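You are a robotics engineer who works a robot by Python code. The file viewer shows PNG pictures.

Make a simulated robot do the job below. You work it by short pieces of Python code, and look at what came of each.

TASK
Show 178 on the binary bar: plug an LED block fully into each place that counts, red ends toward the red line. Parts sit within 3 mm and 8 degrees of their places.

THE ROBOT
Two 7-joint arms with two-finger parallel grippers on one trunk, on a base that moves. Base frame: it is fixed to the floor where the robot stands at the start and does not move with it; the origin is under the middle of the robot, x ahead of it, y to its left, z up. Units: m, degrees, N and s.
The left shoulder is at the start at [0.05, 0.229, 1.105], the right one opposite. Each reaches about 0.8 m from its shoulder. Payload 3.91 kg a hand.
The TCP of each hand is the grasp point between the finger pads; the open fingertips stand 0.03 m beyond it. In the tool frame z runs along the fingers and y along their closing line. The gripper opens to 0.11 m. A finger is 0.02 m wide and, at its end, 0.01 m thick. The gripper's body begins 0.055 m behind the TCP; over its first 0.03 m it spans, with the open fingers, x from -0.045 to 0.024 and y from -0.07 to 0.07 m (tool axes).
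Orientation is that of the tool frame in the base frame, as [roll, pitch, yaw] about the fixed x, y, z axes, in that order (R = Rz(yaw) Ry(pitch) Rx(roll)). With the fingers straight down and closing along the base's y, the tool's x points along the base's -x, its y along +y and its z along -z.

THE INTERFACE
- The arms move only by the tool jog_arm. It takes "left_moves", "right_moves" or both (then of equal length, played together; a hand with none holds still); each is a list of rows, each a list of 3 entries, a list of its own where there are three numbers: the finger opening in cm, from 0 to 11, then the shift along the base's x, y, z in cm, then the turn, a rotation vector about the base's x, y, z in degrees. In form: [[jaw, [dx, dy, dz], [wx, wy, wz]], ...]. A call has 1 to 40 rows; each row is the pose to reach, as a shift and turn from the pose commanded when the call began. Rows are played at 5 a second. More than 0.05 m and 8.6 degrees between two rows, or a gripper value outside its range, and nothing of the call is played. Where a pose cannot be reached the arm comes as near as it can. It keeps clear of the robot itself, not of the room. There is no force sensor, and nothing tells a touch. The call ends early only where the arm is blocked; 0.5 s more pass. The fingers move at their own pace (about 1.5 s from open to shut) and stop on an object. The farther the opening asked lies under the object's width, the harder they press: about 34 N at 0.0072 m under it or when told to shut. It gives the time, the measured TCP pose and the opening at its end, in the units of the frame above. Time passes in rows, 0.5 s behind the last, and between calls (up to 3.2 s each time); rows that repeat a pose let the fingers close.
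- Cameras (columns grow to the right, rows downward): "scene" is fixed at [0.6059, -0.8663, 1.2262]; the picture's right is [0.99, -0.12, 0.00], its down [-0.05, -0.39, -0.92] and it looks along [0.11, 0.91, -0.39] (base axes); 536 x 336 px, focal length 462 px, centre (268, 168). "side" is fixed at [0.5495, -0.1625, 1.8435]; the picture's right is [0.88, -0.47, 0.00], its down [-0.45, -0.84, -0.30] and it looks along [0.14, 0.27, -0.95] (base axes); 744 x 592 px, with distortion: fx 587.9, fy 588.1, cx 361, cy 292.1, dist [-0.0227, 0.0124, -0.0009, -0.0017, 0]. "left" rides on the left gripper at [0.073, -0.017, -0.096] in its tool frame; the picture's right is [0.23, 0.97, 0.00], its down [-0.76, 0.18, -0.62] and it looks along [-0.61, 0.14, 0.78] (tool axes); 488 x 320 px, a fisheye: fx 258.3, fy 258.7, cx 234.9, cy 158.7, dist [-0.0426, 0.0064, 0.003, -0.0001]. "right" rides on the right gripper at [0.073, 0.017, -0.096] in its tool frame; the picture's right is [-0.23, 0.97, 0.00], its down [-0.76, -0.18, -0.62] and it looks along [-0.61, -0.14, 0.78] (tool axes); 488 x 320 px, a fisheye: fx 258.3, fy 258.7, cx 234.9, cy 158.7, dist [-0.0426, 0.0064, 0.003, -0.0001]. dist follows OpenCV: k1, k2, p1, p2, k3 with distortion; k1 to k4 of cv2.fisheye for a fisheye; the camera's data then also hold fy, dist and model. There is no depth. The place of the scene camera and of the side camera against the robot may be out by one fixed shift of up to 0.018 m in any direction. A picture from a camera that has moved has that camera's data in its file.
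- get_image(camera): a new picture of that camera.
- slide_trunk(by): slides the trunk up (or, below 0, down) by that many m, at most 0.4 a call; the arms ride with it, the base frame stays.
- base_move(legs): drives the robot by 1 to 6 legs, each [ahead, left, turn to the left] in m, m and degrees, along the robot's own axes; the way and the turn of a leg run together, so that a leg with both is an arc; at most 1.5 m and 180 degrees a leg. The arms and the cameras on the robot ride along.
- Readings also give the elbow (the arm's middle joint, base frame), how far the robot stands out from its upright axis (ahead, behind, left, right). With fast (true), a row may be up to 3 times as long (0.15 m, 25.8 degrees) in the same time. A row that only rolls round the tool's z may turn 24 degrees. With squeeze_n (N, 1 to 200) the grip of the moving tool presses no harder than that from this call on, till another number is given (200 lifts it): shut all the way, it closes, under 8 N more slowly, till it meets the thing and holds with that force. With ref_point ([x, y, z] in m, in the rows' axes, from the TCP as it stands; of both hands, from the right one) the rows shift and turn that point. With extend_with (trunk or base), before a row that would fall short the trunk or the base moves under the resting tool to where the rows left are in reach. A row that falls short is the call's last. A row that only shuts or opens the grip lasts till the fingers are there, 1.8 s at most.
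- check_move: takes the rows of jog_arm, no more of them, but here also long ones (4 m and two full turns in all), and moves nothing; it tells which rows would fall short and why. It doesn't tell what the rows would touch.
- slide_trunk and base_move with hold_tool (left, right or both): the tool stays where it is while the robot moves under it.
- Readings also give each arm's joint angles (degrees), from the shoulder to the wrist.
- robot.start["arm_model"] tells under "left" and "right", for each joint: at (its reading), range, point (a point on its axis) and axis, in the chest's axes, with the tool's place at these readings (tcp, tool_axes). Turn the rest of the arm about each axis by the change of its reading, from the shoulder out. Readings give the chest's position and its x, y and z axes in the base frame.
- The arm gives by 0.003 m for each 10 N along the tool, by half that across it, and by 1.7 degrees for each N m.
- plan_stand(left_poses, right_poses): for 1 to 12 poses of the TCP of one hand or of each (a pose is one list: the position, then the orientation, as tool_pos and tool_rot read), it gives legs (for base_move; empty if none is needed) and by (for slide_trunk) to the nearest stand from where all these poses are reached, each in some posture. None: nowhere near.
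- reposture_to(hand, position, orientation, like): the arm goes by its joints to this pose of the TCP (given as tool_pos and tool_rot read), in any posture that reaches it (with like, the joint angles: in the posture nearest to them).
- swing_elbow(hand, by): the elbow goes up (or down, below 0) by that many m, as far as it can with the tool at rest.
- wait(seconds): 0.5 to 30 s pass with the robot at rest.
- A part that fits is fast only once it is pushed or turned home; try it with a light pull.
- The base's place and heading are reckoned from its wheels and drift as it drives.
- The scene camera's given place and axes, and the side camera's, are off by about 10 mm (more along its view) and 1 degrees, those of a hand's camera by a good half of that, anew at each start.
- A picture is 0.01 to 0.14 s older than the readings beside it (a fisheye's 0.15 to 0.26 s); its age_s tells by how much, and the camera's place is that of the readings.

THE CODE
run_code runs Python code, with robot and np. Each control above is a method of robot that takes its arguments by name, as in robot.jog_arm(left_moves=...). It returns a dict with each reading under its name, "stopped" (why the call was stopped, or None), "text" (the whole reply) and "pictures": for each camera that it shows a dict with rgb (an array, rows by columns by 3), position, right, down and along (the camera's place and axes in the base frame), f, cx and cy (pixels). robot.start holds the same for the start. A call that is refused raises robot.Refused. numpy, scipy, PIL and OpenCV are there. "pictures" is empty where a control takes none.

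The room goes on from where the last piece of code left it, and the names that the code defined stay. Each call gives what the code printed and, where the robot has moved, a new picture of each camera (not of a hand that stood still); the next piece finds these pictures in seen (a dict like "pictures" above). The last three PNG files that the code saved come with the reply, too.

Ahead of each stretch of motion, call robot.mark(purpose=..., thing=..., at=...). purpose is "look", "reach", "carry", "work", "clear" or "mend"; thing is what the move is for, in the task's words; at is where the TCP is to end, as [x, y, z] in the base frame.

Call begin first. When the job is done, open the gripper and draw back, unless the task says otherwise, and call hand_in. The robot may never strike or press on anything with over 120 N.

Request:
begin()

```text
The code runs in /workdir/runs/start0.
t: 0.0
left_tool_pos: [0.4441, 0.34, 1.0215]
left_tool_rot: [-179.9, -0.1, -179.9]
left_finger_gap: 0.1102
left_joint angles: [78.9, 60.3, -55.7, 100.3, 88.8, -115.2, 38.1]
left_elbow: [0.2173, 0.4898, 1.0822]
right_tool_pos: [0.4153, -0.0235, 1.0157]
right_tool_rot: [-180.0, 0.0, -179.9]
right_finger_gap: 0.1099
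right_joint angles: [86.7, 15.9, -67.8, 97.8, -90.4, 111.5, -98.9]
right_elbow: [0.3546, -0.2965, 1.0919]
trunk travel left (down, up): [-0.325, 0.178]
robot x, y, heading: [-0.0041, 0.0012, 0.4]
stands out: [0.491, 0.295, 0.561, 0.359]
chest position: [0.0016, -0.0001, 1.1054]
chest axes: [[1.0, 0.0, 0.0], [0.0, 1.0, 0.0], [0.0, 0.0, 1.0]]
at 0 s; pictures: scene, right, left, side
```

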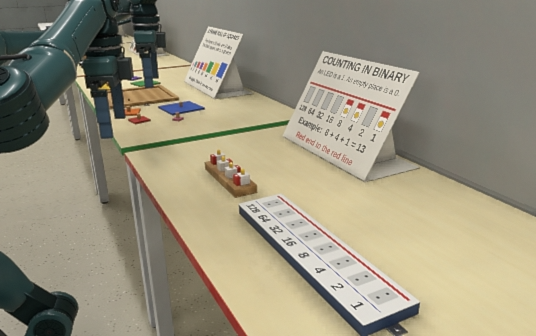

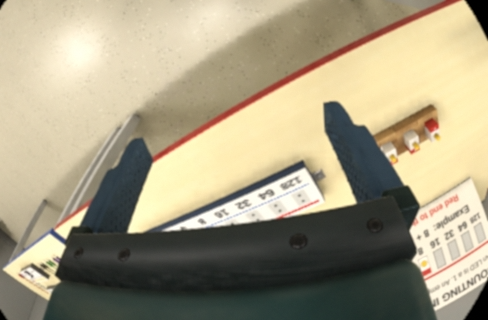

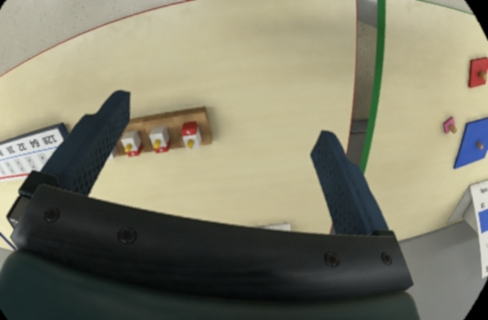

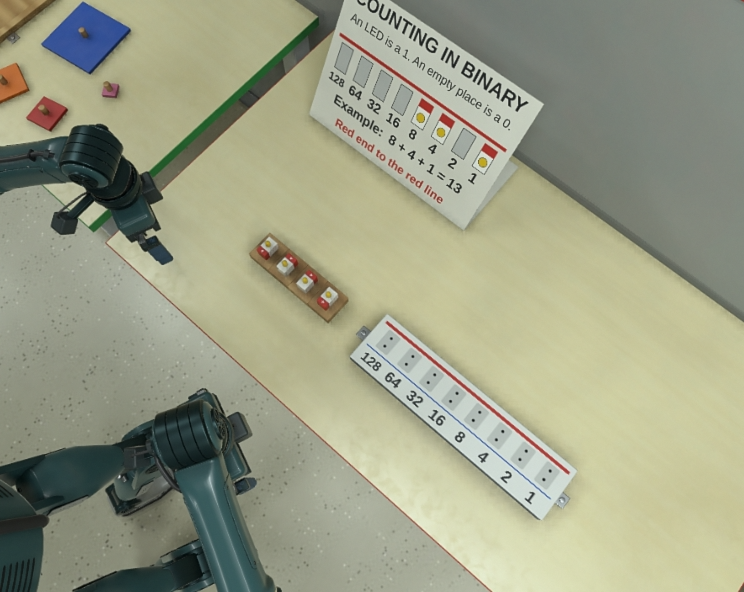

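```python
import cv2, json
from PIL import Image
S=robot.start
print(S.keys())
for k,v in S['pictures'].items():
    print(k,{a:(b if a!='rgb' else b.shape) for a,b in v.items()})
print(S['arm_model'])
def crop(p,box,sc,name):
    im=Image.fromarray(p['rgb'] if isinstance(p,dict) else p).crop(box)
    im=im.resize((int(im.width*sc),int(im.height*sc)),Image.BICUBIC); im.save(name); return im
P0=S['pictures']
crop(P0['side'],(235,220,365,335),8,'a.png')
crop(P0['scene'],(190,135,290,215),10,'b.png')
crop(P0['side'],(335,300,595,530),4.5,'c.png')
```

```text
dict_keys(['stopped', 'text', 't', 'left_tool_pos', 'left_tool_rot', 'left_finger_gap', 'left_joint angles', 'left_elbow', 'right_tool_pos', 'right_tool_rot', 'right_finger_gap', 'right_joint angles', 'right_elbow', 'trunk travel left (down, up)', 'robot x, y, heading', 'stands out', 'chest position', 'chest axes', 'pictures', 'arm_model'])
scene {'position': array([ 0.6059, -0.8663,  1.2262]), 'right': array([ 0.9933, -0.1158,  0.    ]), 'down': array([-0.0455, -0.3901, -0.9197]), 'along': array([ 0.1065,  0.9135, -0.3927]), 'f': 461.6, 'cx': 268.0, 'cy': 168.0, 'age_s': 0.087, 'rgb': (336, 536, 3)}
right {'position': array([ 0.3431, -0.0079,  1.1113]), 'right': array([ 2.287e-01,  9.735e-01, -7.000e-04]), 'down': array([ 0.7614, -0.1784,  0.6233]), 'along': array([ 0.6067, -0.143 , -0.7819]), 'f': 258.3, 'cx': 234.9, 'cy': 158.7, 'fy': 258.7, 'dist': array([-0.0426,  0.0064,  0.003 , -0.0001]), 'model': 'fisheye', 'age_s': 0.179, 'rgb': (320, 488, 3)}
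left {'position': array([0.3713, 0.3219, 1.1169]), 'right': array([-0.2286,  0.9735, -0.0014]), 'down': array([0.7623, 0.1799, 0.6218]), 'along': array([ 0.6055,  0.1411, -0.7832]), 'f': 258.3, 'cx': 234.9, 'cy': 158.7, 'fy': 258.7, 'dist': array([-0.0426,  0.0064,  0.003 , -0.0001]), 'model': 'fisheye', 'age_s': 0.193, 'rgb': (320, 488, 3)}
side {'position': array([ 0.5495, -0.1625,  1.8435]), 'right': array([ 0.8836, -0.4683,  0.    ]), 'down': array([-0.4462, -0.8418, -0.3037]), 'along': array([ 0.1422,  0.2683, -0.9528]), 'f': 587.9, 'cx': 361.0, 'cy': 292.1, 'fy': 588.1, 'dist': array([-0.0227,  0.0124, -0.0009, -0.0017,  0.    ]), 'model': 'radial', 'age_s': 0.108, 'rgb': (592, 744, 3)}
{'left': {'at': [78.91, 60.31, -55.7, 100.25, 88.76, -115.17, 38.07], 'range': [[-66.0, 170.0], [-23.0, 147.0], [-147.0, 147.0], [2.0, 144.0], [-164.0, 164.0], [-115.0, 115.0], [-172.0, 172.0]], 'point': [[0.05, 0.1646, 0.0], [0.05, 0.229, 0.0], [0.0952, 0.3098, -0.0089], [0.2169, 0.4901, -0.0212], [0.2978, 0.4523, 0.0192], [0.4433, 0.3386, 0.1059], [0.4433, 0.3386, 0.0509]], 'axis': [[0.0, -1.0, 0.0], [0.1924, 0.0, 0.9813], [-0.486, -0.8687, 0.0953], [0.3215, -0.2791, -0.9049], [-0.7132, 0.5573, -0.4253], [-0.6158, -0.7879, 0.0004], [0.0002, 0.0003, 1.0]], 'slides': [False, False, False, False, False, False, False], 'tcp': [0.4433, 0.3385, -0.0841], 'tool_axes': [[-1.0, -0.0009, 0.0002], [-0.0009, 1.0, -0.0003], [-0.0002, -0.0003, -1.0]]}, 'right': {'at': [86.7, 15.94, -67.8, 97.77, -90.36, 111.51, -98.85], 'range': [[-66.0, 170.0], [-23.0, 147.0], [-147.0, 147.0], [2.0, 144.0], [-164.0, 164.0], [-115.0, 115.0], [-172.0, 172.0]], 'point': [[0.05, -0.1646, 0.0], [0.05, -0.229, 0.0], [0.1393, -0.2545, -0.0051], [0.3531, -0.2963, -0.0099], [0.3866, -0.2111, 0.0252], [0.4159, -0.0236,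 0.1], [0.4159, -0.0236, 0.045]], 'axis': [[0.0, -1.0, 0.0], [-0.0575, 0.0, -0.9983], [0.9599, -0.2747, -0.0553], [-0.0503, -0.3633, 0.9303], [0.1433, 0.9192, 0.3667], [-0.9881, 0.154, 0.0], [0.0, 0.0, -1.0]], 'slides': [False, False, False, False, False, False, False], 'tcp': [0.4159, -0.0236, -0.09], 'tool_axes': [[-1.0, 0.0001, 0.0], [0.0001, 1.0, 0.0], [0.0, 0.0, -1.0]]}}
at 0 s; pictures: a.png, b.png, c.png
```

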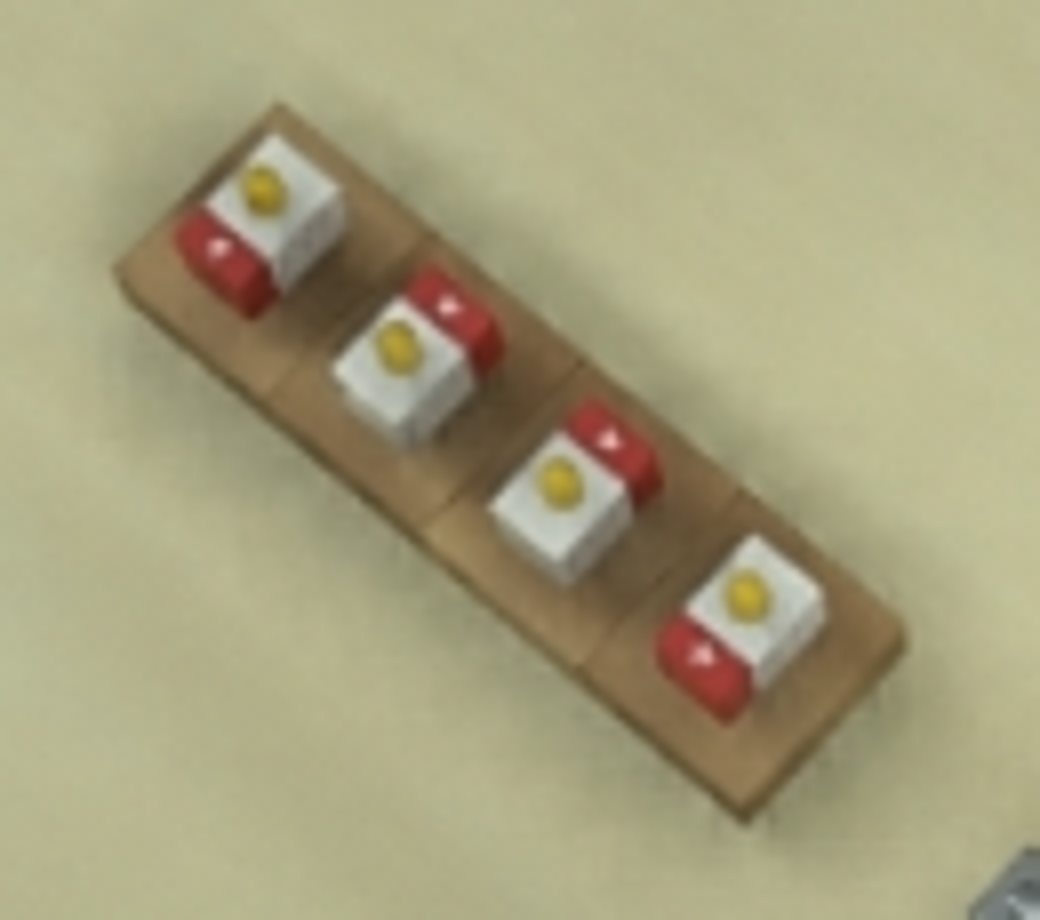

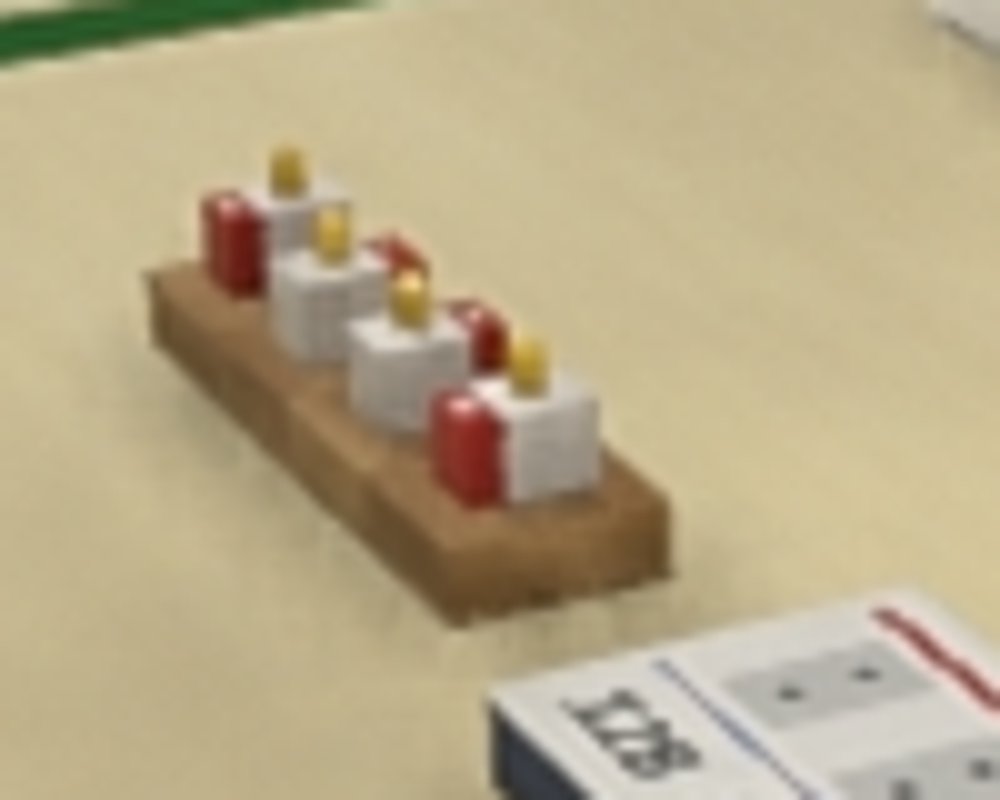

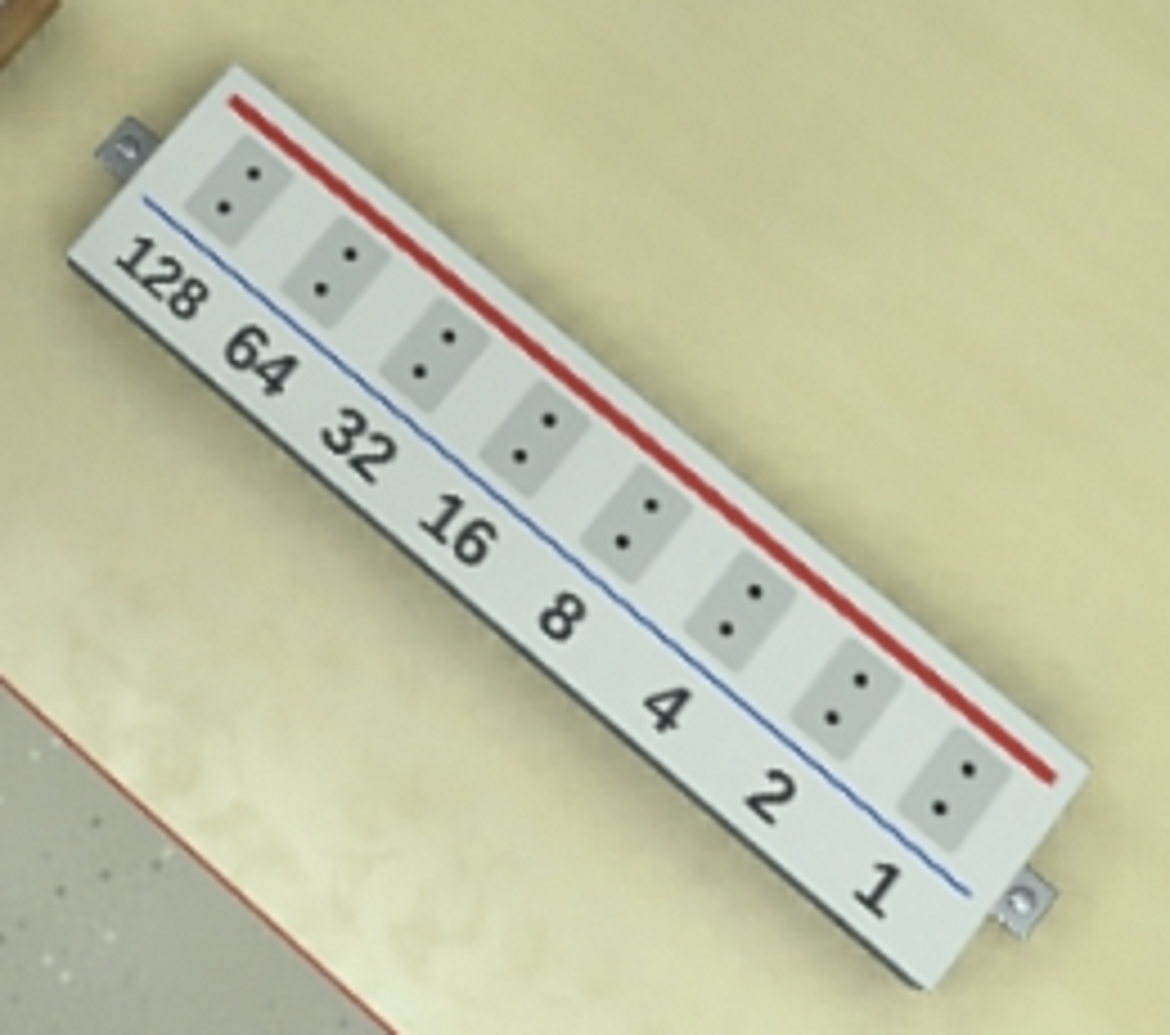

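```python
from scipy.spatial.transform import Rotation as Rot
from scipy.optimize import least_squares
np.set_printoptions(precision=4,suppress=True,linewidth=160)
def camR(p): 
    M=np.array([p['right'],p['down'],p['along']],float)
    U,_,Vt=np.linalg.svd(M); return U@Vt
def projc(p,Xc):
    Xc=np.atleast_2d(Xc); fx=p['f']; fy=p.get('fy',fx); m=p.get('model')
    if m=='fisheye':
        r=np.hypot(Xc[:,0],Xc[:,1]); th=np.arctan2(r,Xc[:,2]); k=p['dist']
        td=th*(1+k[0]*th**2+k[1]*th**4+k[2]*th**6+k[3]*th**8)
        s=td/np.maximum(r,1e-12); x=Xc[:,0]*s; y=Xc[:,1]*s
    else:
        x=Xc[:,0]/Xc[:,2]; y=Xc[:,1]/Xc[:,2]
        if m=='radial':
            k1,k2,p1,p2,k3=p['dist']; r2=x*x+y*y; d=1+k1*r2+k2*r2**2+k3*r2**3
            x,y=x*d+2*p1*x*y+p2*(r2+2*x*x), y*d+p1*(r2+2*y*y)+2*p2*x*y
    return np.c_[fx*x+p['cx'],fy*y+p['cy']]
def proj(p,X): return projc(p,(np.atleast_2d(X)-p['position'])@camR(p).T)
def ray(p,uv):
    uv=np.array(uv,float).reshape(-1,1,2); fx=p['f']; fy=p.get('fy',fx); K=np.array([[fx,0,p['cx']],[0,fy,p['cy']],[0,0,1.]])
    m=p.get('model')
    if m=='fisheye': n=cv2.fisheye.undistortPoints(uv,K,np.array(p['dist'],float))
    else: n=cv2.undistortPoints(uv,K,np.array(p['dist'],float) if m=='radial' else None)
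    n=n.reshape(-1,2); d=np.c_[n,np.ones(len(n))]@camR(p)
    return d/np.linalg.norm(d,axis=1,keepdims=True)
def onz(p,uv,z):
    d=ray(p,uv); return p['position']+d*((z-p['position'][2])/d[:,2:3])
def tri(obs):
    A=np.zeros((3,3)); b=np.zeros(3)
    for p,uv in obs:
        d=ray(p,uv)[0]; M=np.eye(3)-np.outer(d,d); A+=M; b+=M@p['position']
    X=np.linalg.solve(A,b); return X,[ (proj(p,X)[0]-uv).round(1) for p,uv in obs]
crop(P0['scene'],(230,185,430,336),6,'a.png')
crop(P0['left'],(100,95,230,175),9,'b.png')
crop(P0['right'],(220,90,460,240),5,'c.png')
```

```text
at 0 s; pictures: a.png, b.png, c.png
```

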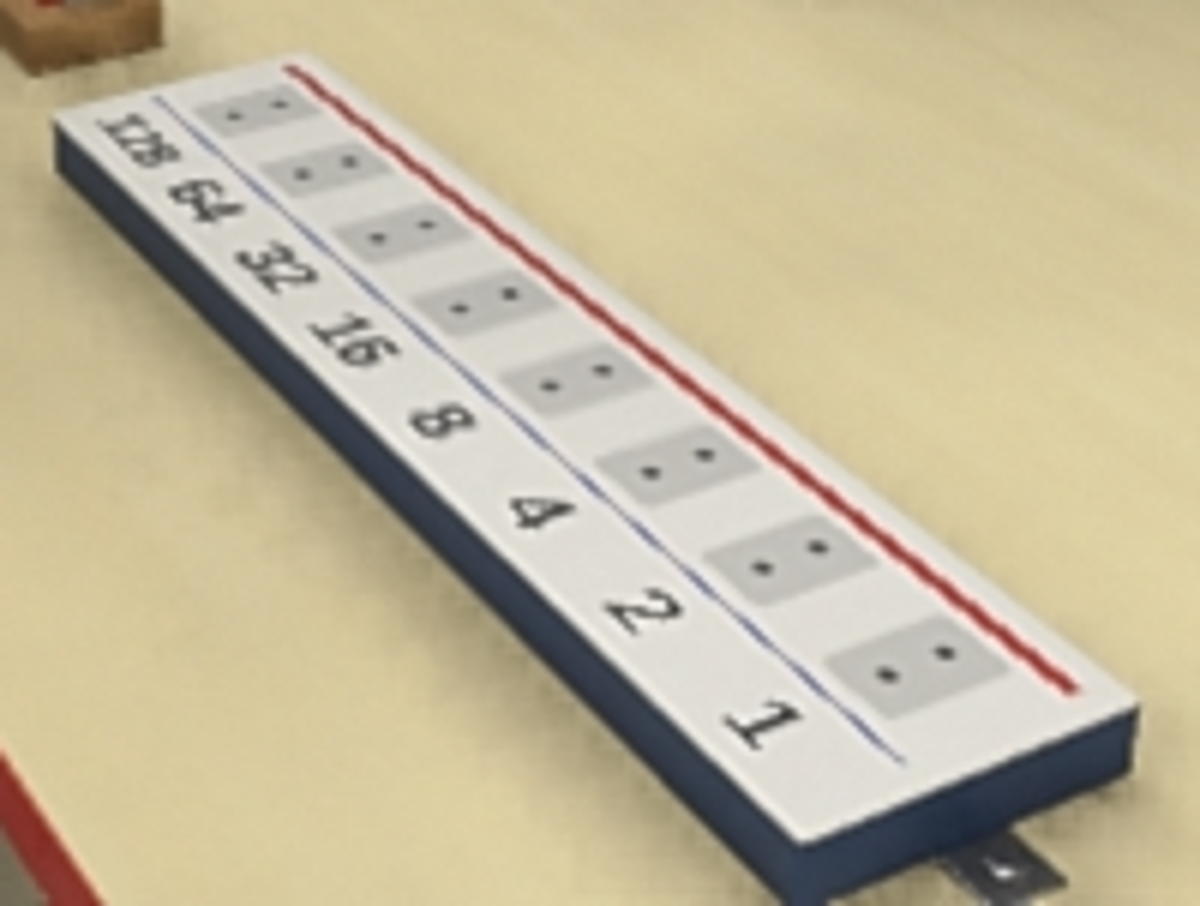

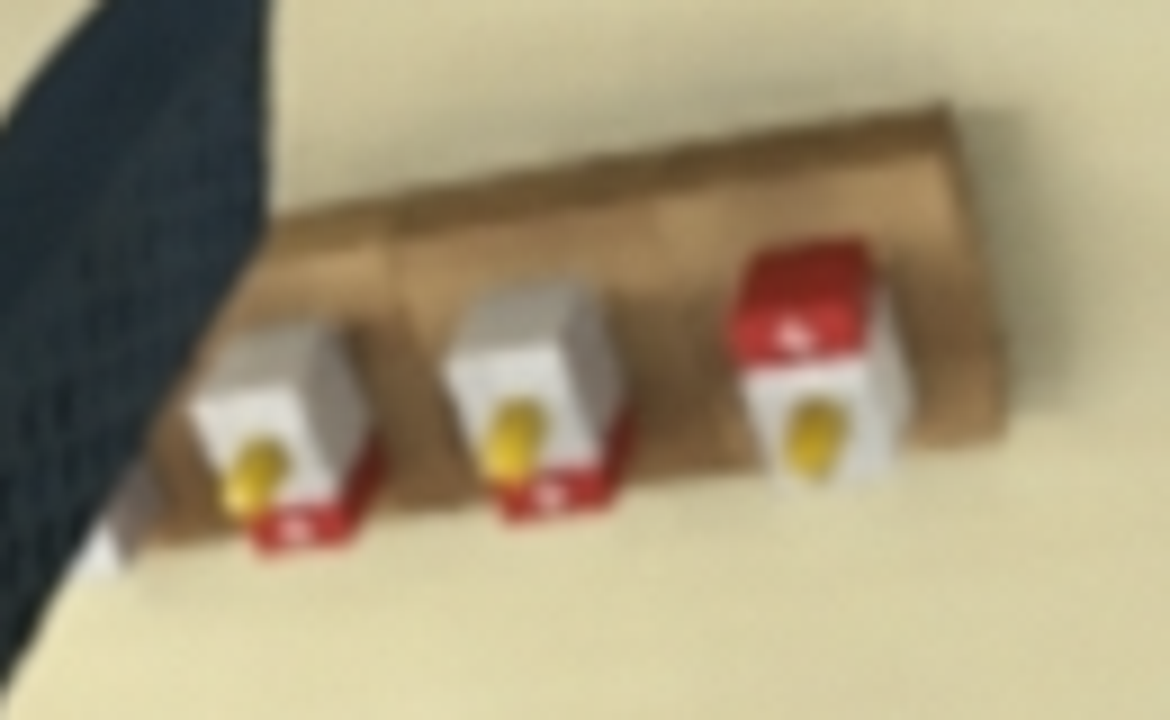

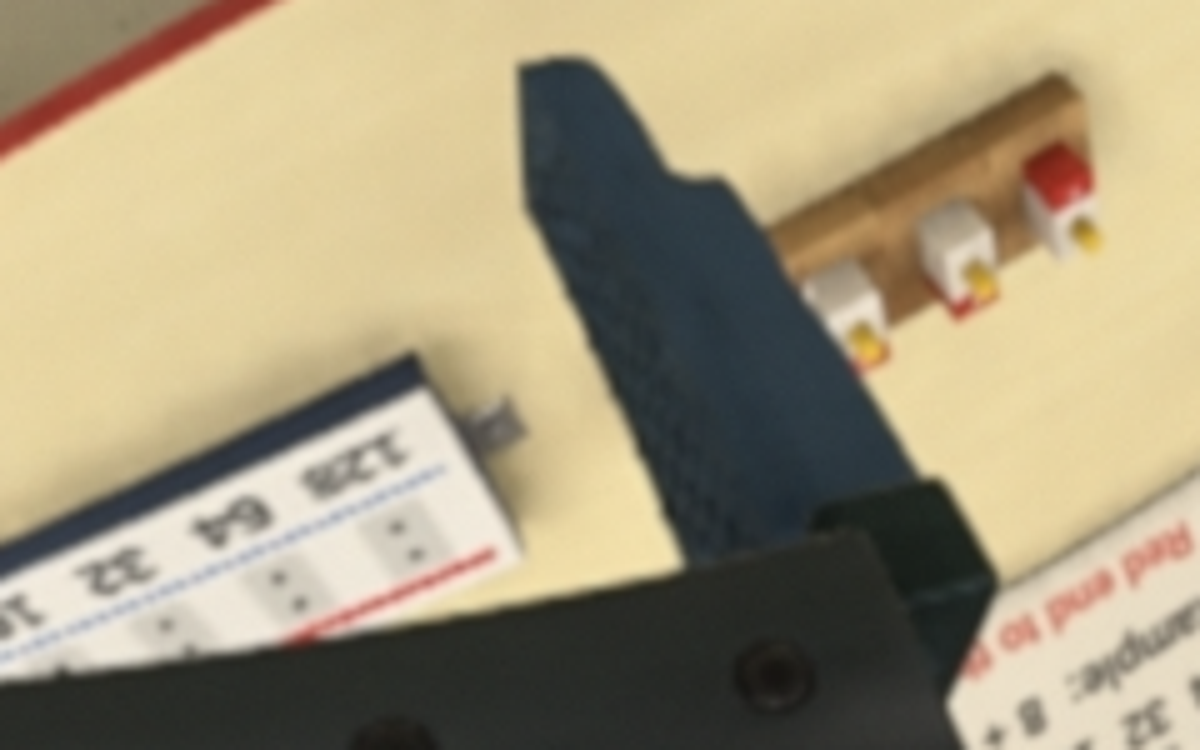

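```python
def dark(p,uv,r=3,it=3):
    g=p['rgb'].astype(float).mean(2); uv=np.array(uv,float)
    for _ in range(it):
        u0,v0=np.round(uv).astype(int); 
        pa=g[v0-r-1:v0+r+2,u0-r-1:u0+r+2]; yy,xx=np.mgrid[v0-r-1:v0+r+2,u0-r-1:u0+r+2]
        d=np.hypot(xx-uv[0],yy-uv[1]); bg=np.median(pa[(d>r-0.7)&(d<r+1)])
        w=np.clip(bg-pa-0.15*(bg-pa.min()),0,None)*(d<=r)
        uv=np.array([(w*xx).sum(),(w*yy).sum()])/w.sum()
    return uv
def cp(box0,sc,pts): return (np.array(pts,float)+0.5)/sc-0.5+np.array(box0)
# order: per place (near-blue, near-red)
hs=cp((335,300),4.5,[(224,207),(254,173),(321,289),(350,254),(419,371),(448,336),(520,456),(549,420),(622,541),(651,505),(726,628),(755,591),(832,717),(860,680),(939,807),(968,769)])
hc=cp((230,185),6,[(234,116),(280,104),(303,174),(349,161),(378,238),(427,225),(459,308),(510,293),(550,386),(602,370),(651,472),(705,454),(763,568),(818,547),(888,675),(945,653)])
hr=cp((220,90),5,[(398,527),(416,554),(279,578),(298,604),(167,625)])
hs=np.array([dark(P0['side'],h) for h in hs]); hc=np.array([dark(P0['scene'],h,2) for h in hc]); hr=np.array([dark(P0['right'],h,2) for h in hr])
for i in range(16):
    print(i,tri([(P0['side'],hs[i]),(P0['scene'],hc[i])]))
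for i in range(5):
    print(i,tri([(P0['side'],hs[i]),(P0['right'],hr[i])]),tri([(P0['scene'],hc[i]),(P0['right'],hr[i])]))
ls=cp((235,220),8,[(263,190),(399,347),(561,482),(748,596)])
lc=cp((190,135),10,[(288,170),(332,235),(410,298),(528,364)])
ll=cp((100,95),9,[(815,437),(514,440),(253,475)])
lr=cp((220,90),5,[(1087,235),(980,281),(868,345)])
for i in range(4):
    print('led',i,tri([(P0['side'],ls[i]),(P0['scene'],lc[i])]))
    if i<3: print('   ',tri([(P0['left'],ll[i]),(P0['right'],lr[i])]),tri([(P0['left'],ll[i]),(P0['right'],lr[i]),(P0['side'],ls[i]),(P0['scene'],lc[i])]))
```

```text
0 (array([0.7064, 0.0295, 0.7548]), [array([ 2.5, -1.2]), array([-2.4,  0.3])])
1 (array([0.7243, 0.0364, 0.7548]), [array([ 2.4, -1.1]), array([-2.2,  0.3])])
2 (array([ 0.725 , -0.0202,  0.7565]), [array([ 2.4, -1.1]), array([-2.3,  0.4])])
3 (array([ 0.7429, -0.0131,  0.7564]), [array([ 2.3, -1.1]), array([-2.3,  0.4])])
4 (array([ 0.7436, -0.0694,  0.7578]), [array([ 2.3, -1. ]), array([-2.3,  0.4])])
5 (array([ 0.7615, -0.0625,  0.7578]), [array([ 2.3, -1. ]), array([-2.3,  0.4])])
6 (array([ 0.7621, -0.1187,  0.7592]), [array([ 2.2, -1. ]), array([-2.2,  0.4])])
7 (array([ 0.78  , -0.1119,  0.7593]), [array([ 2.2, -0.9]), array([-2.2,  0.4])])
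8 (array([ 0.7806, -0.1679,  0.7607]), [array([ 2.1, -0.9]), array([-2.2,  0.4])])
9 (array([ 0.7986, -0.161 ,  0.7604]), [array([ 2.2, -0.9]), array([-2.3,  0.4])])
10 (array([ 0.7993, -0.2169,  0.7616]), [array([ 2.1, -0.8]), array([-2.3,  0.4])])
11 (array([ 0.8171, -0.2099,  0.7615]), [array([ 2.1, -0.8]), array([-2.3,  0.4])])
12 (array([ 0.8177, -0.2659,  0.7631]), [array([ 2. , -0.7]), array([-2.3,  0.4])])
13 (array([ 0.8354, -0.259 ,  0.7634]), [array([ 2. , -0.7]), array([-2.2,  0.4])])
14 (array([ 0.8361, -0.3146,  0.7644]), [array([ 1.9, -0.6]), array([-2.3,  0.4])])
15 (array([ 0.8539, -0.3078,  0.7643]), [array([ 1.9, -0.6]), array([-2.2,  0.4])])
0 (array([0.6957, 0.0255, 0.7961]), [array([-0.7, -1.6]), array([-1.7,  0. ])]) (array([0.7173, 0.0283, 0.7648]), [array([ 2.6, -3.7]), array([-2.3, -4.5])])
1 (array([0.713 , 0.0321, 0.7959]), [array([-0.7, -1.5]), array([-1.6,  0. ])]) (array([0.7347, 0.0351, 0.7654]), [array([ 2.6, -3.9]), array([-2.3, -4.5])])
2 (array([ 0.7149, -0.0212,  0.7932]), [array([-0.7, -1.9]), array([-1.9, -0.1])]) (array([ 0.735 , -0.0211,  0.7657]), [array([ 2.5, -3.6]), array([-2.1, -4. ])])
3 (array([ 0.7321, -0.0146,  0.7936]), [array([-0.6, -1.8]), array([-1.7, -0.1])]) (array([ 0.7527, -0.0144,  0.7662]), [array([ 2.5, -3.7]), array([-2., -4.])])
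4 (array([ 0.7342, -0.0681,  0.7912]), [array([-0.6, -2.2]), array([-2. , -0.2])]) (array([ 0.753 , -0.0703,  0.7666]), [array([ 2.5, -3.5]), array([-1.8, -3.7])])
led 0 (array([0.6008, 0.3136, 0.774 ]), [array([ 3.1, -1.6]), array([-2.5,  0.2])])
    (array([0.6053, 0.3056, 0.8067]), [array([-1.2,  4. ]), array([-0.2, -3.4])]) (array([0.6056, 0.3053, 0.7928]), [array([-0.1, -1.2]), array([-4.3, -7.5]), array([ 5.7, -2.9]), array([-0.9, -5.3])])
led 1 (array([0.6119, 0.2602, 0.7757]), [array([ 2.9, -1.5]), array([-2.4,  0.2])])
    (array([0.6169, 0.254 , 0.8064]), [array([-1.1,  3.5]), array([-0.2, -3.2])]) (array([0.6166, 0.2527, 0.7938]), [array([ 0.1, -1.5]), array([-4.1, -7.3]), array([ 5.7, -2.7]), array([-0.8, -5.3])])
led 2 (array([0.6307, 0.2101, 0.7777]), [array([ 2.7, -1.4]), array([-2.3,  0.3])])
    (array([0.6341, 0.2056, 0.8078]), [array([-1. ,  3.3]), array([-0.2, -3.2])]) (array([0.6347, 0.2036, 0.7952]), [array([ 0.3, -1.2]), array([-4.2, -7.1]), array([ 5.4, -2.5]), array([-0.8, -5.3])])
led 3 (array([0.6573, 0.1634, 0.7784]), [array([ 2.8, -1.4]), array([-2.4,  0.3])])
at 0 s; pictures: none, as the robot has not moved
```

```python
def adj(p,d):
    # d: 6 -> shift (base axes), rotvec (base axes)
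    q=dict(p); R=camR(p)@Rot.from_rotvec(d[3:6]).as_matrix().T
    q['position']=p['position']+d[:3]; q['right'],q['down'],q['along']=R; return q
def holes(b):
    x,y,z,yaw,pit,sp=b; u=np.array([np.cos(yaw),np.sin(yaw),0]); v=np.array([-np.sin(yaw),np.cos(yaw),0])
    return np.array([np.array([x,y,z])-v*pit*i+u*sp*s for i in range(8) for s in(-.5,.5)])
cs=cp((335,300),4.5,[(67,257),(236,64),(1091,768),(929,992)]); cc=cp((230,185),6,[(53,117),(298,53),(1140,704),(800,845)]); cr=cp((220,90),5,[(425,385),(523,557)])
ws=cp((235,220),8,[(113,270),(280,100),(907,632),(745,812)]); wc=cp((190,135),10,[(145,272),(0,0),(670,500),(452,545)])
wl=cp((100,95),9,[(950,150),(1007,437)]); wr=cp((220,90),5,[(1080,100)])
def res0(x):
    C={k:adj(P0[k],x[6*i:6*i+6]) for i,k in enumerate(['side','scene','left','right'])}
    sh=x[24:27]; b=x[27:33]; L=np.c_[x[33:41].reshape(4,2),np.full(4,x[41])]; Cn=np.c_[x[42:50].reshape(4,2),np.full(4,b[2])]
    W=np.c_[x[50:58].reshape(4,2),np.full(4,x[58])]
    H=holes(b); r=[]
    r+=[(proj(C['side'],H)-hs)/0.15,(proj(C['scene'],H)-hc)/0.15,(proj(C['right'],H[:5])-hr)/0.25]
    r+=[(proj(C['side'],L)-ls)/0.5,(proj(C['scene'],L)-lc)/0.5,(proj(C['left'],L[:3])-ll)/0.6,(proj(C['right'],L[:3])-lr)/0.6]
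    r+=[(proj(C['side'],Cn)-cs)/0.6,(proj(C['scene'],Cn)-cc)/0.6,(proj(C['right'],Cn[:2])-cr)/0.7]
    r+=[(proj(C['side'],W)-ws)/0.7,(proj(C['scene'],W[[0,2,3]])-wc[[0,2,3]])/0.7,(proj(C['left'],W[:2])-wl)/0.9,(proj(C['right'],W[:1])-wr)/0.9]
    r+=[(x[0:3]-sh)/0.008,x[3:6]/0.012,(x[6:9]-sh)/0.008,x[9:12]/0.012,x[12:15]/0.004,x[15:18]/0.007,x[18:21]/0.004,x[21:24]/0.007,sh/0.008]
    return np.concatenate([np.ravel(a) for a in r])
x0=np.r_[np.zeros(27),0.715,0.03,0.77,0.36,0.052,0.019,onz(P0['side'],ls,0.8)[:,:2].ravel(),0.8,onz(P0['side'],cs,0.77)[:,:2].ravel(),onz(P0['side'],ws,0.77)[:,:2].ravel(),0.77]
s0=least_squares(res0,x0,x_scale=0.01); x=s0.x
sd=np.sqrt(np.diag(np.linalg.inv(s0.jac.T@s0.jac)))
print(2*s0.cost,len(s0.fun)); print(x[:24].reshape(4,6)); print('bar',x[27:33],np.degrees(x[30]),sd[27:33]); print('led',x[33:42],sd[33:42]); print('corn',x[42:50]); print('wood',x[50:59])
C0={k:adj(P0[k],x[6*i:6*i+6]) for i,k in enumerate(['side','scene','left','right'])}
X0=x.copy()
yaw=x[30]; U=np.array([np.cos(yaw),np.sin(yaw),0]); V=np.array([-np.sin(yaw),np.cos(yaw),0])
zt=x[29]-0.022
for nm,uv in [('tablecorner',(107,242)),('edge',(300,420)),('edge2',(490,590)),('signL',(310,116)),('signR',(464,228))]:
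    X=onz(C0['side'],uv,zt)[0]; print(nm,X,X@U,X@V)
for nm,uv in [('wheel',(130,512)),('base',(175,490))]:
    X=onz(C0['side'],uv,0.1)[0]; print(nm,X)
print([(round(h@U,3),round(h@V,3)) for h in holes(x[27:33])[::2]])
print([(round(h@U[:2],4),round(h@V[:2],4)) for h in x[33:41].reshape(4,2)])
crop(P0['side'],(0,300,372,592),3,'a.png'); crop(P0['scene'],(0,0,268,336),3,'b.png')
```

```text
43.27285807437865 169
[[ 0.0045  0.0063  0.0007  0.0006 -0.0023 -0.0089]
 [ 0.002   0.0019  0.0066  0.0154  0.0143 -0.0007]
 [ 0.0036 -0.0003 -0.0004  0.0017 -0.0031 -0.0011]
 [-0.0041 -0.0004 -0.0002 -0.0046  0.0062  0.0075]]
bar [0.7156 0.0347 0.7781 0.3614 0.0518 0.0189] 20.707190270236392 [0.0044 0.0034 0.0048 0.0053 0.0004 0.0002]
led [0.6036 0.3064 0.6148 0.2551 0.6331 0.2069 0.6588 0.1614 0.8055] [0.004  0.0039 0.004  0.0037 0.0041 0.0035 0.0042 0.0035 0.0046]
corn [ 0.6401  0.0441  0.7394  0.0823  0.8947 -0.3249  0.7944 -0.3629]
wood [0.564  0.3187 0.6191 0.3396 0.691  0.1451 0.637  0.1245 0.774 ]
tablecorner [0.3249 0.4836 0.7561] 0.47496228109503524 0.3374799816074849
edge [ 0.5079 -0.0124  0.7561] 0.47071898586300814 -0.19119748703522332
edge2 [ 0.6624 -0.4171  0.7561] 0.4721390251343565 -0.6243413032959724
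signL [0.8147 0.5516 0.7561] 0.957161959168588 0.2278876158231343
signR [0.9692 0.1701 0.7561] 0.966740851429747 -0.1835592295063472
wheel [-0.051   0.0732  0.1   ]
base [0.0828 0.0678 0.1   ]
[(np.float64(0.672), np.float64(-0.221)), (np.float64(0.672), np.float64(-0.272)), (np.float64(0.672), np.float64(-0.324)), (np.float64(0.672), np.float64(-0.376)), (np.float64(0.672), np.float64(-0.428)), (np.float64(0.672), np.float64(-0.479)), (np.float64(0.672), np.float64(-0.531)), (np.float64(0.672), np.float64(-0.583))]
[(np.float64(0.673), np.float64(0.0732)), (np.float64(0.6653), np.float64(0.0212)), (np.float64(0.6654), np.float64(-0.0303)), (np.float64(0.6733), np.float64(-0.082))]
at 0 s; pictures: a.png, b.png
```

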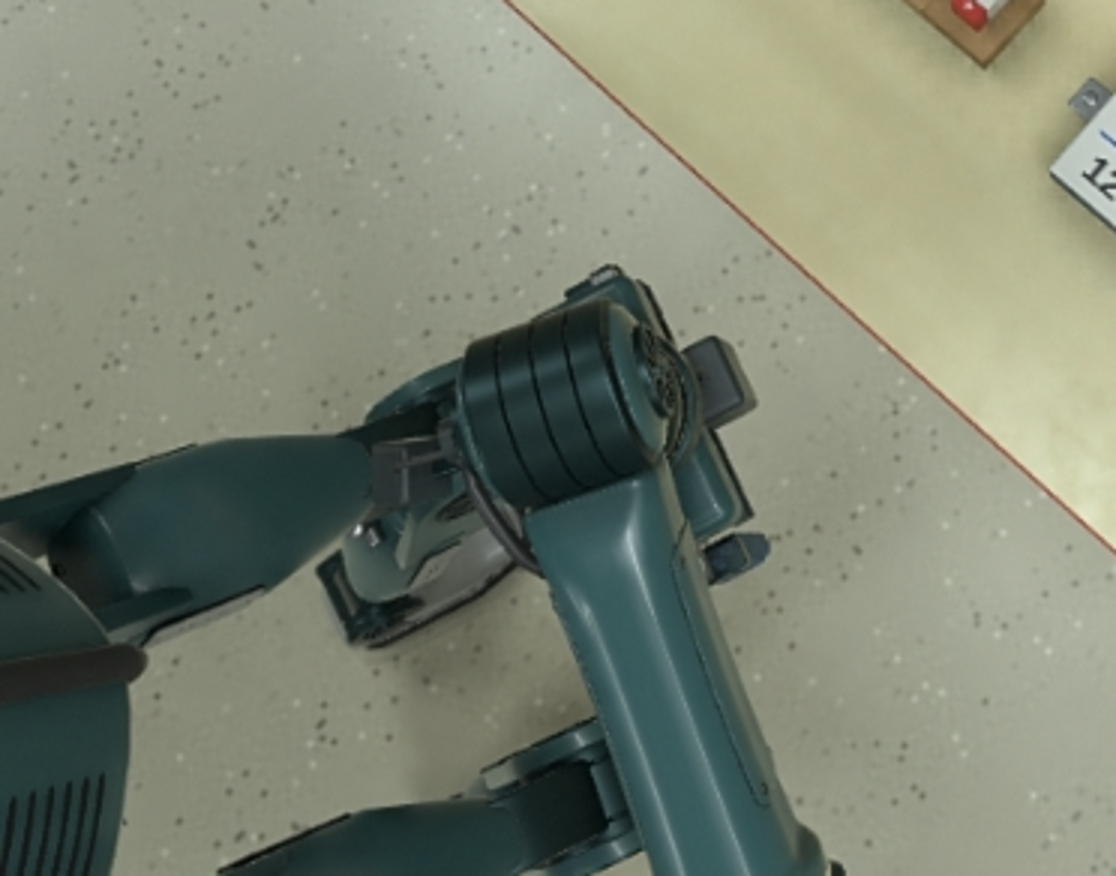

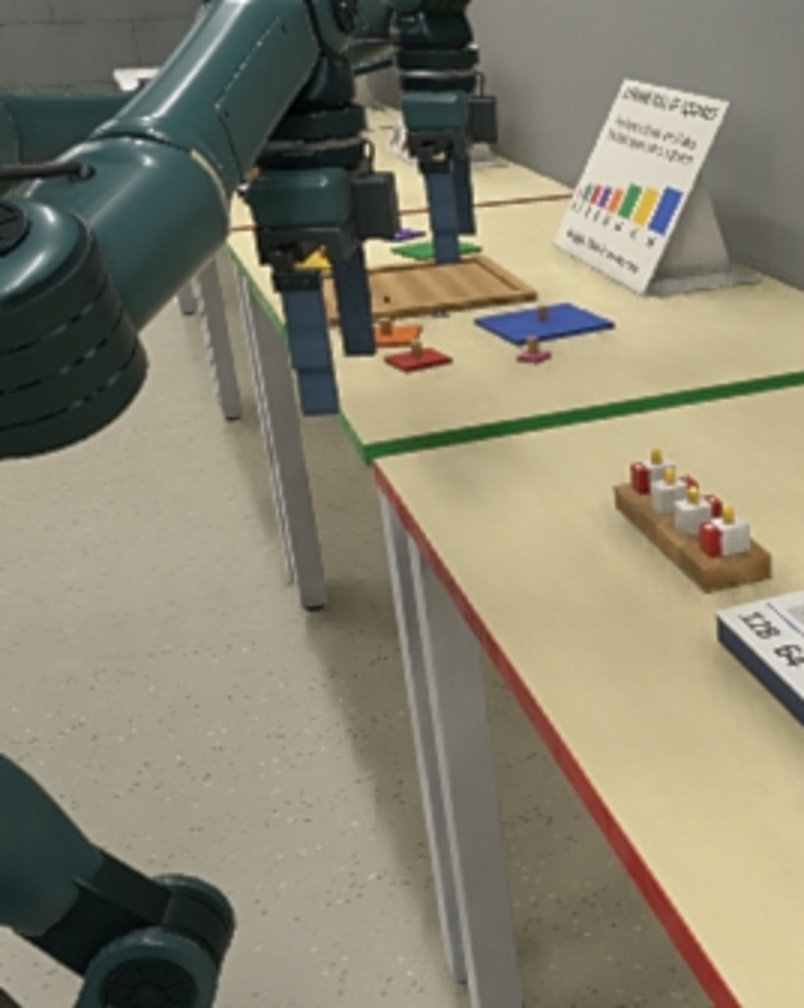

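```python
LOG=[]
def Rm(rpy): return Rot.from_euler('xyz',rpy,degrees=True).as_matrix()
th=np.radians(20.7); end=0.2*U+Rm([0,0,20.7])@np.array(S['right_tool_pos'])
robot.mark(purpose='reach',thing='LED blocks and binary bar',at=[float(a) for a in end])
r=robot.base_move(legs=[[0.2,0.036,20.7]])
print(r['text']); R1=r
```

```text
t: 1.9
left_tool_pos: [0.4877, 0.5459, 1.0199]
left_tool_rot: [-180.0, 0.0, -159.3]
left_finger_gap: 0.1102
left_joint angles: [78.9, 60.3, -55.7, 100.3, 88.8, -115.2, 38.1]
left_elbow: [0.2207, 0.608, 1.0857]
right_tool_pos: [0.5895, 0.1994, 1.0154]
right_tool_rot: [-179.9, 0.0, -159.4]
right_finger_gap: 0.1099
right_joint angles: [86.7, 15.9, -67.8, 97.8, -90.4, 111.5, -98.8]
right_elbow: [0.6253, -0.0785, 1.0961]
trunk travel left (down, up): [-0.325, 0.178]
robot x, y, heading: [0.1935, 0.0755, 20.7]
stands out: [0.491, 0.295, 0.561, 0.359]
chest position: [0.1922, 0.0729, 1.1052]
chest axes: [[0.9357, 0.3527, -0.0001], [-0.3527, 0.9357, -0.0002], [0.0001, 0.0002, 1.0]]
at 2 s; pictures: scene, right, left, side
```

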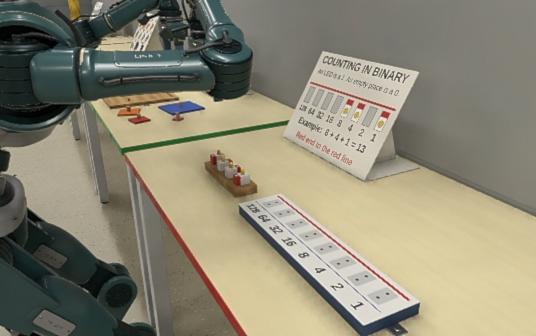

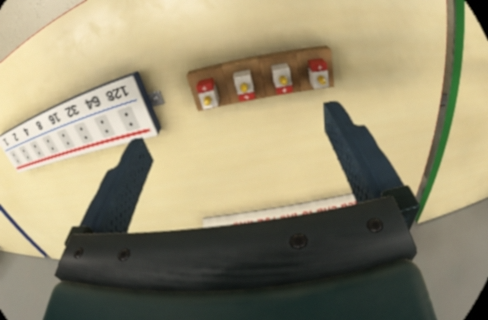

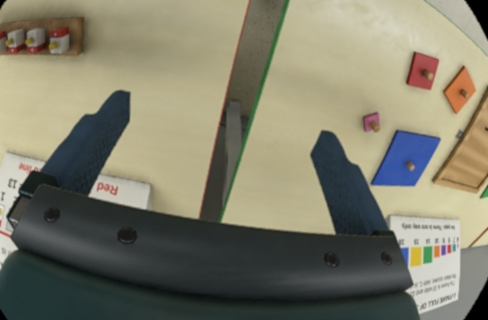

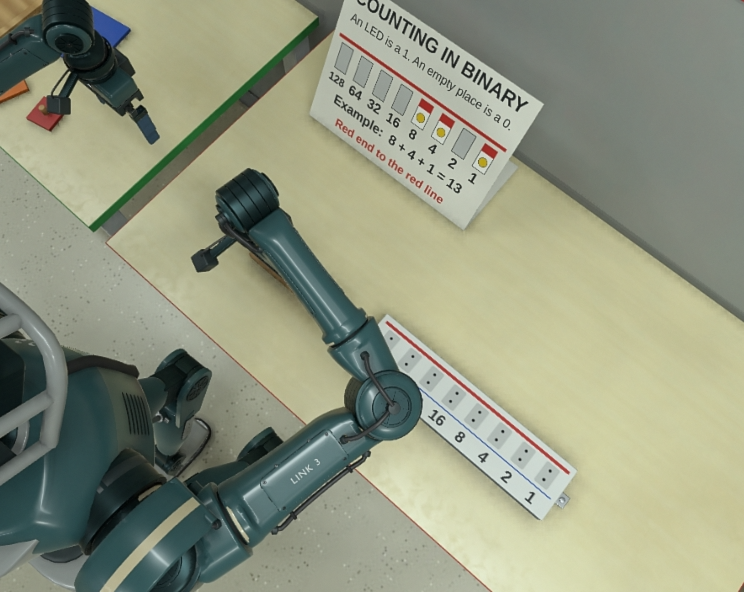

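```python
PICS={'r1':seen['right']}; RD={'r1':R1}; FIX={'r1':{k:seen[k] for k in('side','scene')}}
crop(seen['right'],(0,30,350,190),4,'a.png')
p=seen['right']; Rt=Rm(R1['right_tool_rot']); print(Rt.T@(p['position']-R1['right_tool_pos']), camR(p)@Rt)
p=P0['right']; Rt=Rm(S['right_tool_rot']); print(Rt.T@(p['position']-S['right_tool_pos']), camR(p)@Rt)
print(R1['right_tool_pos'],R1['right_tool_rot'])
def uvz(u,v,z): return U*u+V*v+np.array([0,0,z])
cur=np.array(R1['right_tool_pos'])
def row(p,dyaw,j=6): return [j,list((p-cur)*100),[0,0,dyaw]]
rows=[row(uvz(.669,.073,.88),-90),row(uvz(.669,.073,.805),-90),row(uvz(.669,.073,.87),-90),row(uvz(.675,-.07,.87),-180),row(uvz(.681,-.221,.87),-270),row(uvz(.681,-.221,.805),-270),row(uvz(.681,-.221,.87),-270),row(uvz(.669,.021,.87),-270),row(uvz(.669,.021,.805),-270),row(uvz(.669,.021,.87),-270),row(uvz(.681,-.2,.87),-180),row(uvz(.681,-.531,.87),-90),row(uvz(.681,-.531,.805),-90)]
try:
    c=robot.check_move(right_moves=rows); print(c['text'])
except robot.Refused as e: print(e)
```

```text
[ 0.0745  0.014  -0.0962] [[-0.2268  0.9739 -0.0022]
 [-0.7598 -0.1783 -0.6252]
 [-0.6093 -0.1401  0.7805]]
[ 0.0722  0.0157 -0.0956] [[-0.2304  0.9731  0.0007]
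 [-0.761  -0.1797 -0.6233]
 [-0.6064 -0.1441  0.782 ]]
[0.5895, 0.1994, 1.0154] [-179.9, 0.0, -159.4]
every row is in reach
at 2 s; pictures: scene, side, a.png
```

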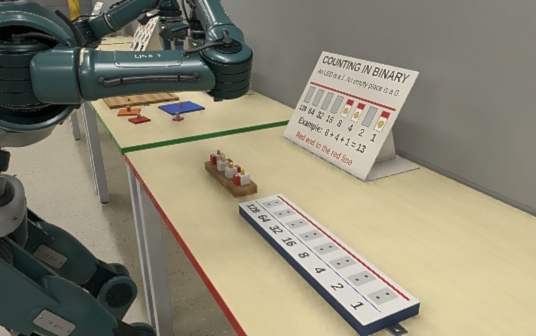

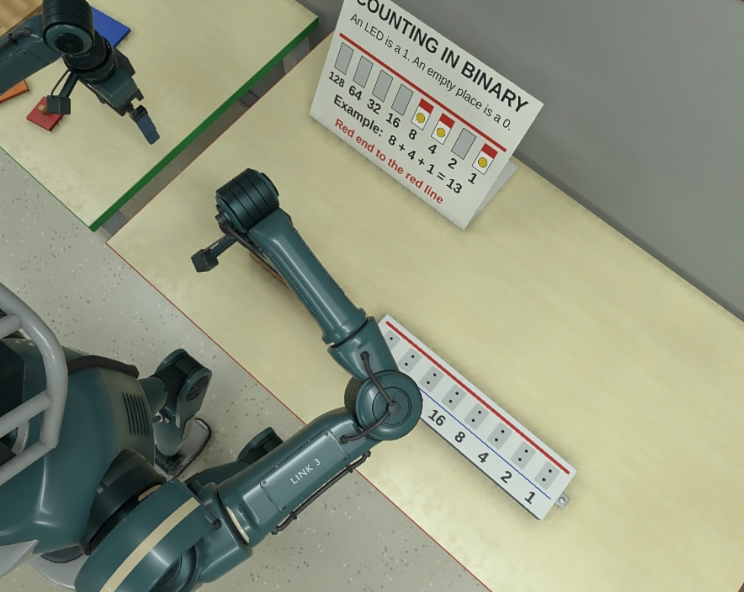

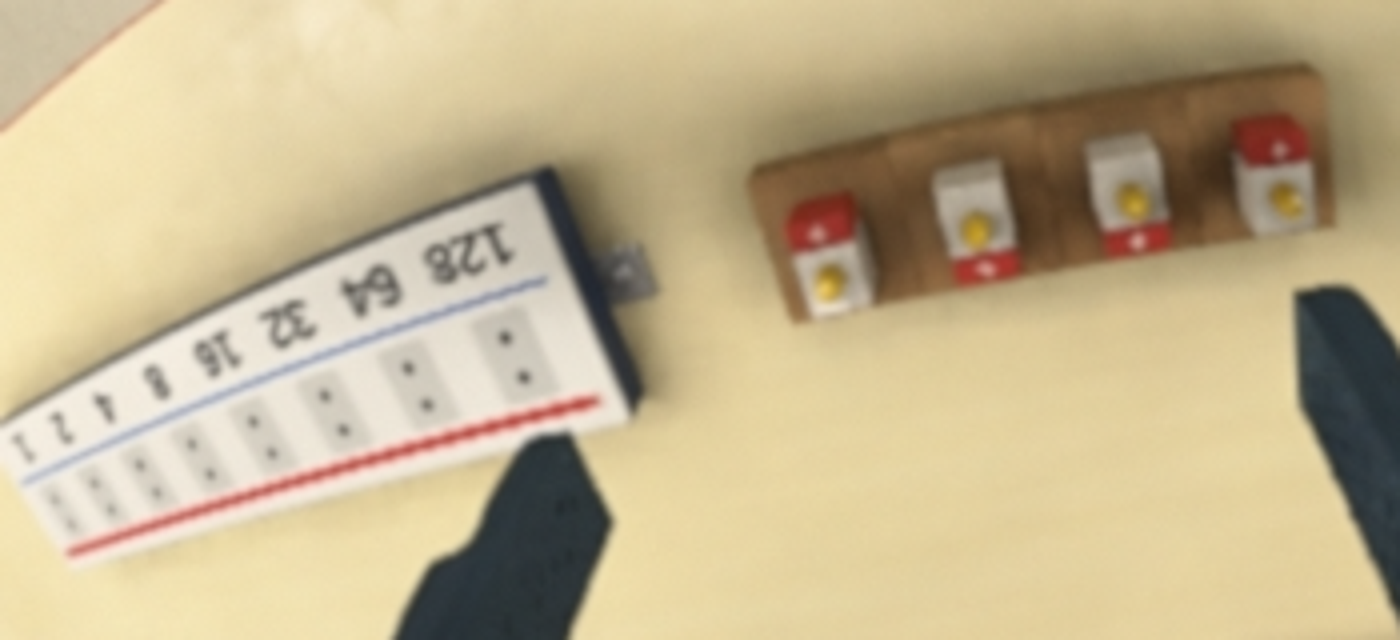

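```python
h1=cp((0,30),4,[(505,338),(524,377),(408,368),(427,405),(325,396),(344,430),(253,421),(272,453),(192,444),(210,474),(140,465),(157,492),(95,483),(111,510),(56,499),(71,525)])
h1=np.array([dark(PICS['r1'],h,2) for h in h1])
l1=cp((0,30),4,[(1287,198),(1133,200),(977,230),(829,283)])
w1=cp((0,30),4,[(1322,78),(1335,225),(795,323),(750,180)])
MNT_p=np.array([0.0732,0.0165,-0.096]); 
MNT_R=camR({'right':[-0.2286,0.9735,0],'down':[-0.761,-0.1787,-0.6236],'along':[-0.6071,-0.1426,0.7817]})
def handcam(pos,R,m,d=np.zeros(6)):
    # tool pose + mount correction m (tool axes) + per-picture pose correction d (base axes, about TCP)
    R=Rot.from_rotvec(d[3:]).as_matrix()@R; pos=pos+d[:3]
    q={k:PICS['r1'][k] for k in('f','fy','cx','cy','dist','model')}
    q['position']=pos+R@(MNT_p+m[:3]); q['right'],q['down'],q['along']=MNT_R@Rot.from_rotvec(m[3:]).as_matrix().T@R.T
    return q
def toolpose(rd,p):
    R1_=Rm(rd['right_tool_rot']); R2_=camR(p).T@MNT_R
    R=Rot.from_matrix([R1_,R2_]).mean().as_matrix()
    return (np.array(rd['right_tool_pos'])+p['position']-R@MNT_p)/2,R
T0=toolpose(S,P0['right']); T1=toolpose(R1,PICS['r1'])
def res1(x):
    C={k:adj(P0[k],x[6*i:6*i+6]) for i,k in enumerate(['side','scene','left'])}
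    m=x[18:24]; od=x[59:62]
    C['right']=handcam(*T0,m,x[62:68]); c1=handcam(*T1,m,x[68:74])
    def old(X): return (X-[.2,.07,0])@Rm([0,0,np.degrees(od[2])]).T+[.2+od[0],.07+od[1],0]
    sh=x[24:27]; b=x[27:33]; L=np.c_[x[33:41].reshape(4,2),np.full(4,x[41])]; Cn=np.c_[x[42:50].reshape(4,2),np.full(4,b[2])]
    W=np.c_[x[50:58].reshape(4,2),np.full(4,x[58])]
    H=holes(b); r=[(proj(c1,H)-h1)/0.25,(proj(c1,L)-l1)/0.5,(proj(c1,W)-w1)/0.8]
    H,L,Cn,W=old(H),old(L),old(Cn),old(W)
    r+=[(proj(C['side'],H)-hs)/0.15,(proj(C['scene'],H)-hc)/0.15,(proj(C['right'],H[:5])-hr)/0.25]
    r+=[(proj(C['side'],L)-ls)/0.5,(proj(C['scene'],L)-lc)/0.5,(proj(C['left'],L[:3])-ll)/0.6,(proj(C['right'],L[:3])-lr)/0.6]
    r+=[(proj(C['side'],Cn)-cs)/0.6,(proj(C['scene'],Cn)-cc)/0.6,(proj(C['right'],Cn[:2])-cr)/0.7]
    r+=[(proj(C['side'],W)-ws)/0.7,(proj(C['scene'],W[[0,2,3]])-wc[[0,2,3]])/0.7,(proj(C['left'],W[:2])-wl)/0.9,(proj(C['right'],W[:1])-wr)/0.9]
    r+=[(x[0:3]-sh)/0.008,x[3:6]/0.012,(x[6:9]-sh)/0.008,x[9:12]/0.012,x[12:15]/0.004,x[15:18]/0.007,x[18:21]/0.004,x[21:24]/0.007,sh/0.008]
    r+=[od/[.004,.004,.008],x[62:68]/[.0006,.0006,.0006,.0015,.0015,.0015],x[68:74]/[.0006,.0006,.0006,.0015,.0015,.0015]]
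    return np.concatenate([np.ravel(a) for a in r])
x0=np.r_[X0,np.zeros(15)]; x0[18:24]=0
s1=least_squares(res1,x0,x_scale=0.01); x=s1.x; X1=x.copy()
sd=np.sqrt(np.diag(np.linalg.inv(s1.jac.T@s1.jac)))
print(2*s1.cost,len(s1.fun)); print(x[:24].reshape(4,6)); print('bar',x[27:33],np.degrees(x[30]),sd[27:33]); print('led',x[33:42],sd[33:42]); print('wood',x[50:59],'od',x[59:62])
yaw=x[30]; U=np.array([np.cos(yaw),np.sin(yaw),0]); V=np.array([-np.sin(yaw),np.cos(yaw),0])
print(np.array([(h@U,h@V) for h in holes(x[27:33])[::2]]).T)
print(np.array([(h@U[:2],h@V[:2]) for h in x[33:41].reshape(4,2)]).T)
print(np.array([(h@U[:2],h@V[:2]) for h in x[50:58].reshape(4,2)]).T)
c1=handcam(*T1,x[18:24],x[68:74]); print((proj(c1,holes(x[27:33]))-h1).T)
```

```text
60.453641583924274 232
[[ 0.0035  0.002   0.0024  0.0027 -0.0033 -0.0082]
 [ 0.0016 -0.0041  0.0056  0.0149  0.013  -0.0009]
 [ 0.0026  0.0004 -0.0021  0.0028 -0.0009 -0.0004]
 [ 0.0035  0.0011 -0.0014  0.0132  0.0134 -0.0053]]
bar [0.72   0.0371 0.7742 0.3643 0.052  0.019 ] 20.872841376382983 [0.0038 0.0036 0.0043 0.0048 0.0004 0.0002]
led [0.6063 0.3102 0.6177 0.2589 0.6364 0.2107 0.6623 0.1649 0.8009] [0.0033 0.0031 0.0033 0.003  0.0034 0.0031 0.0035 0.0032 0.0042]
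wood [0.5673 0.3232 0.6222 0.3443 0.6955 0.1501 0.6405 0.1296 0.7684] od [-0.0034 -0.002  -0.0025]
[[ 0.6765  0.6765  0.6765  0.6765  0.6765  0.6765  0.6765  0.6765]
 [-0.2218 -0.2739 -0.3259 -0.378  -0.43   -0.482  -0.5341 -0.5861]]
[[ 0.6771  0.6694  0.6697  0.6775]
 [ 0.0738  0.0218 -0.0298 -0.0819]]
[[ 0.6452  0.7041  0.7034  0.6446]
 [ 0.0999  0.1    -0.1075 -0.1071]]
[[ 0.0356  0.0392  0.0166  0.0743 -0.045   0.0691  0.0126 -0.0173  0.0877 -0.0241 -0.0741  0.0367 -0.0276 -0.0165 -0.0408 -0.0836]
 [-0.1009 -0.1089 -0.0519 -0.0737  0.0378  0.026  -0.0668 -0.004   0.0838  0.0082 -0.0403  0.0629  0.0399  0.0227  0.0511  0.0343]]
at 2 s; pictures: none, as the robot has not moved
```

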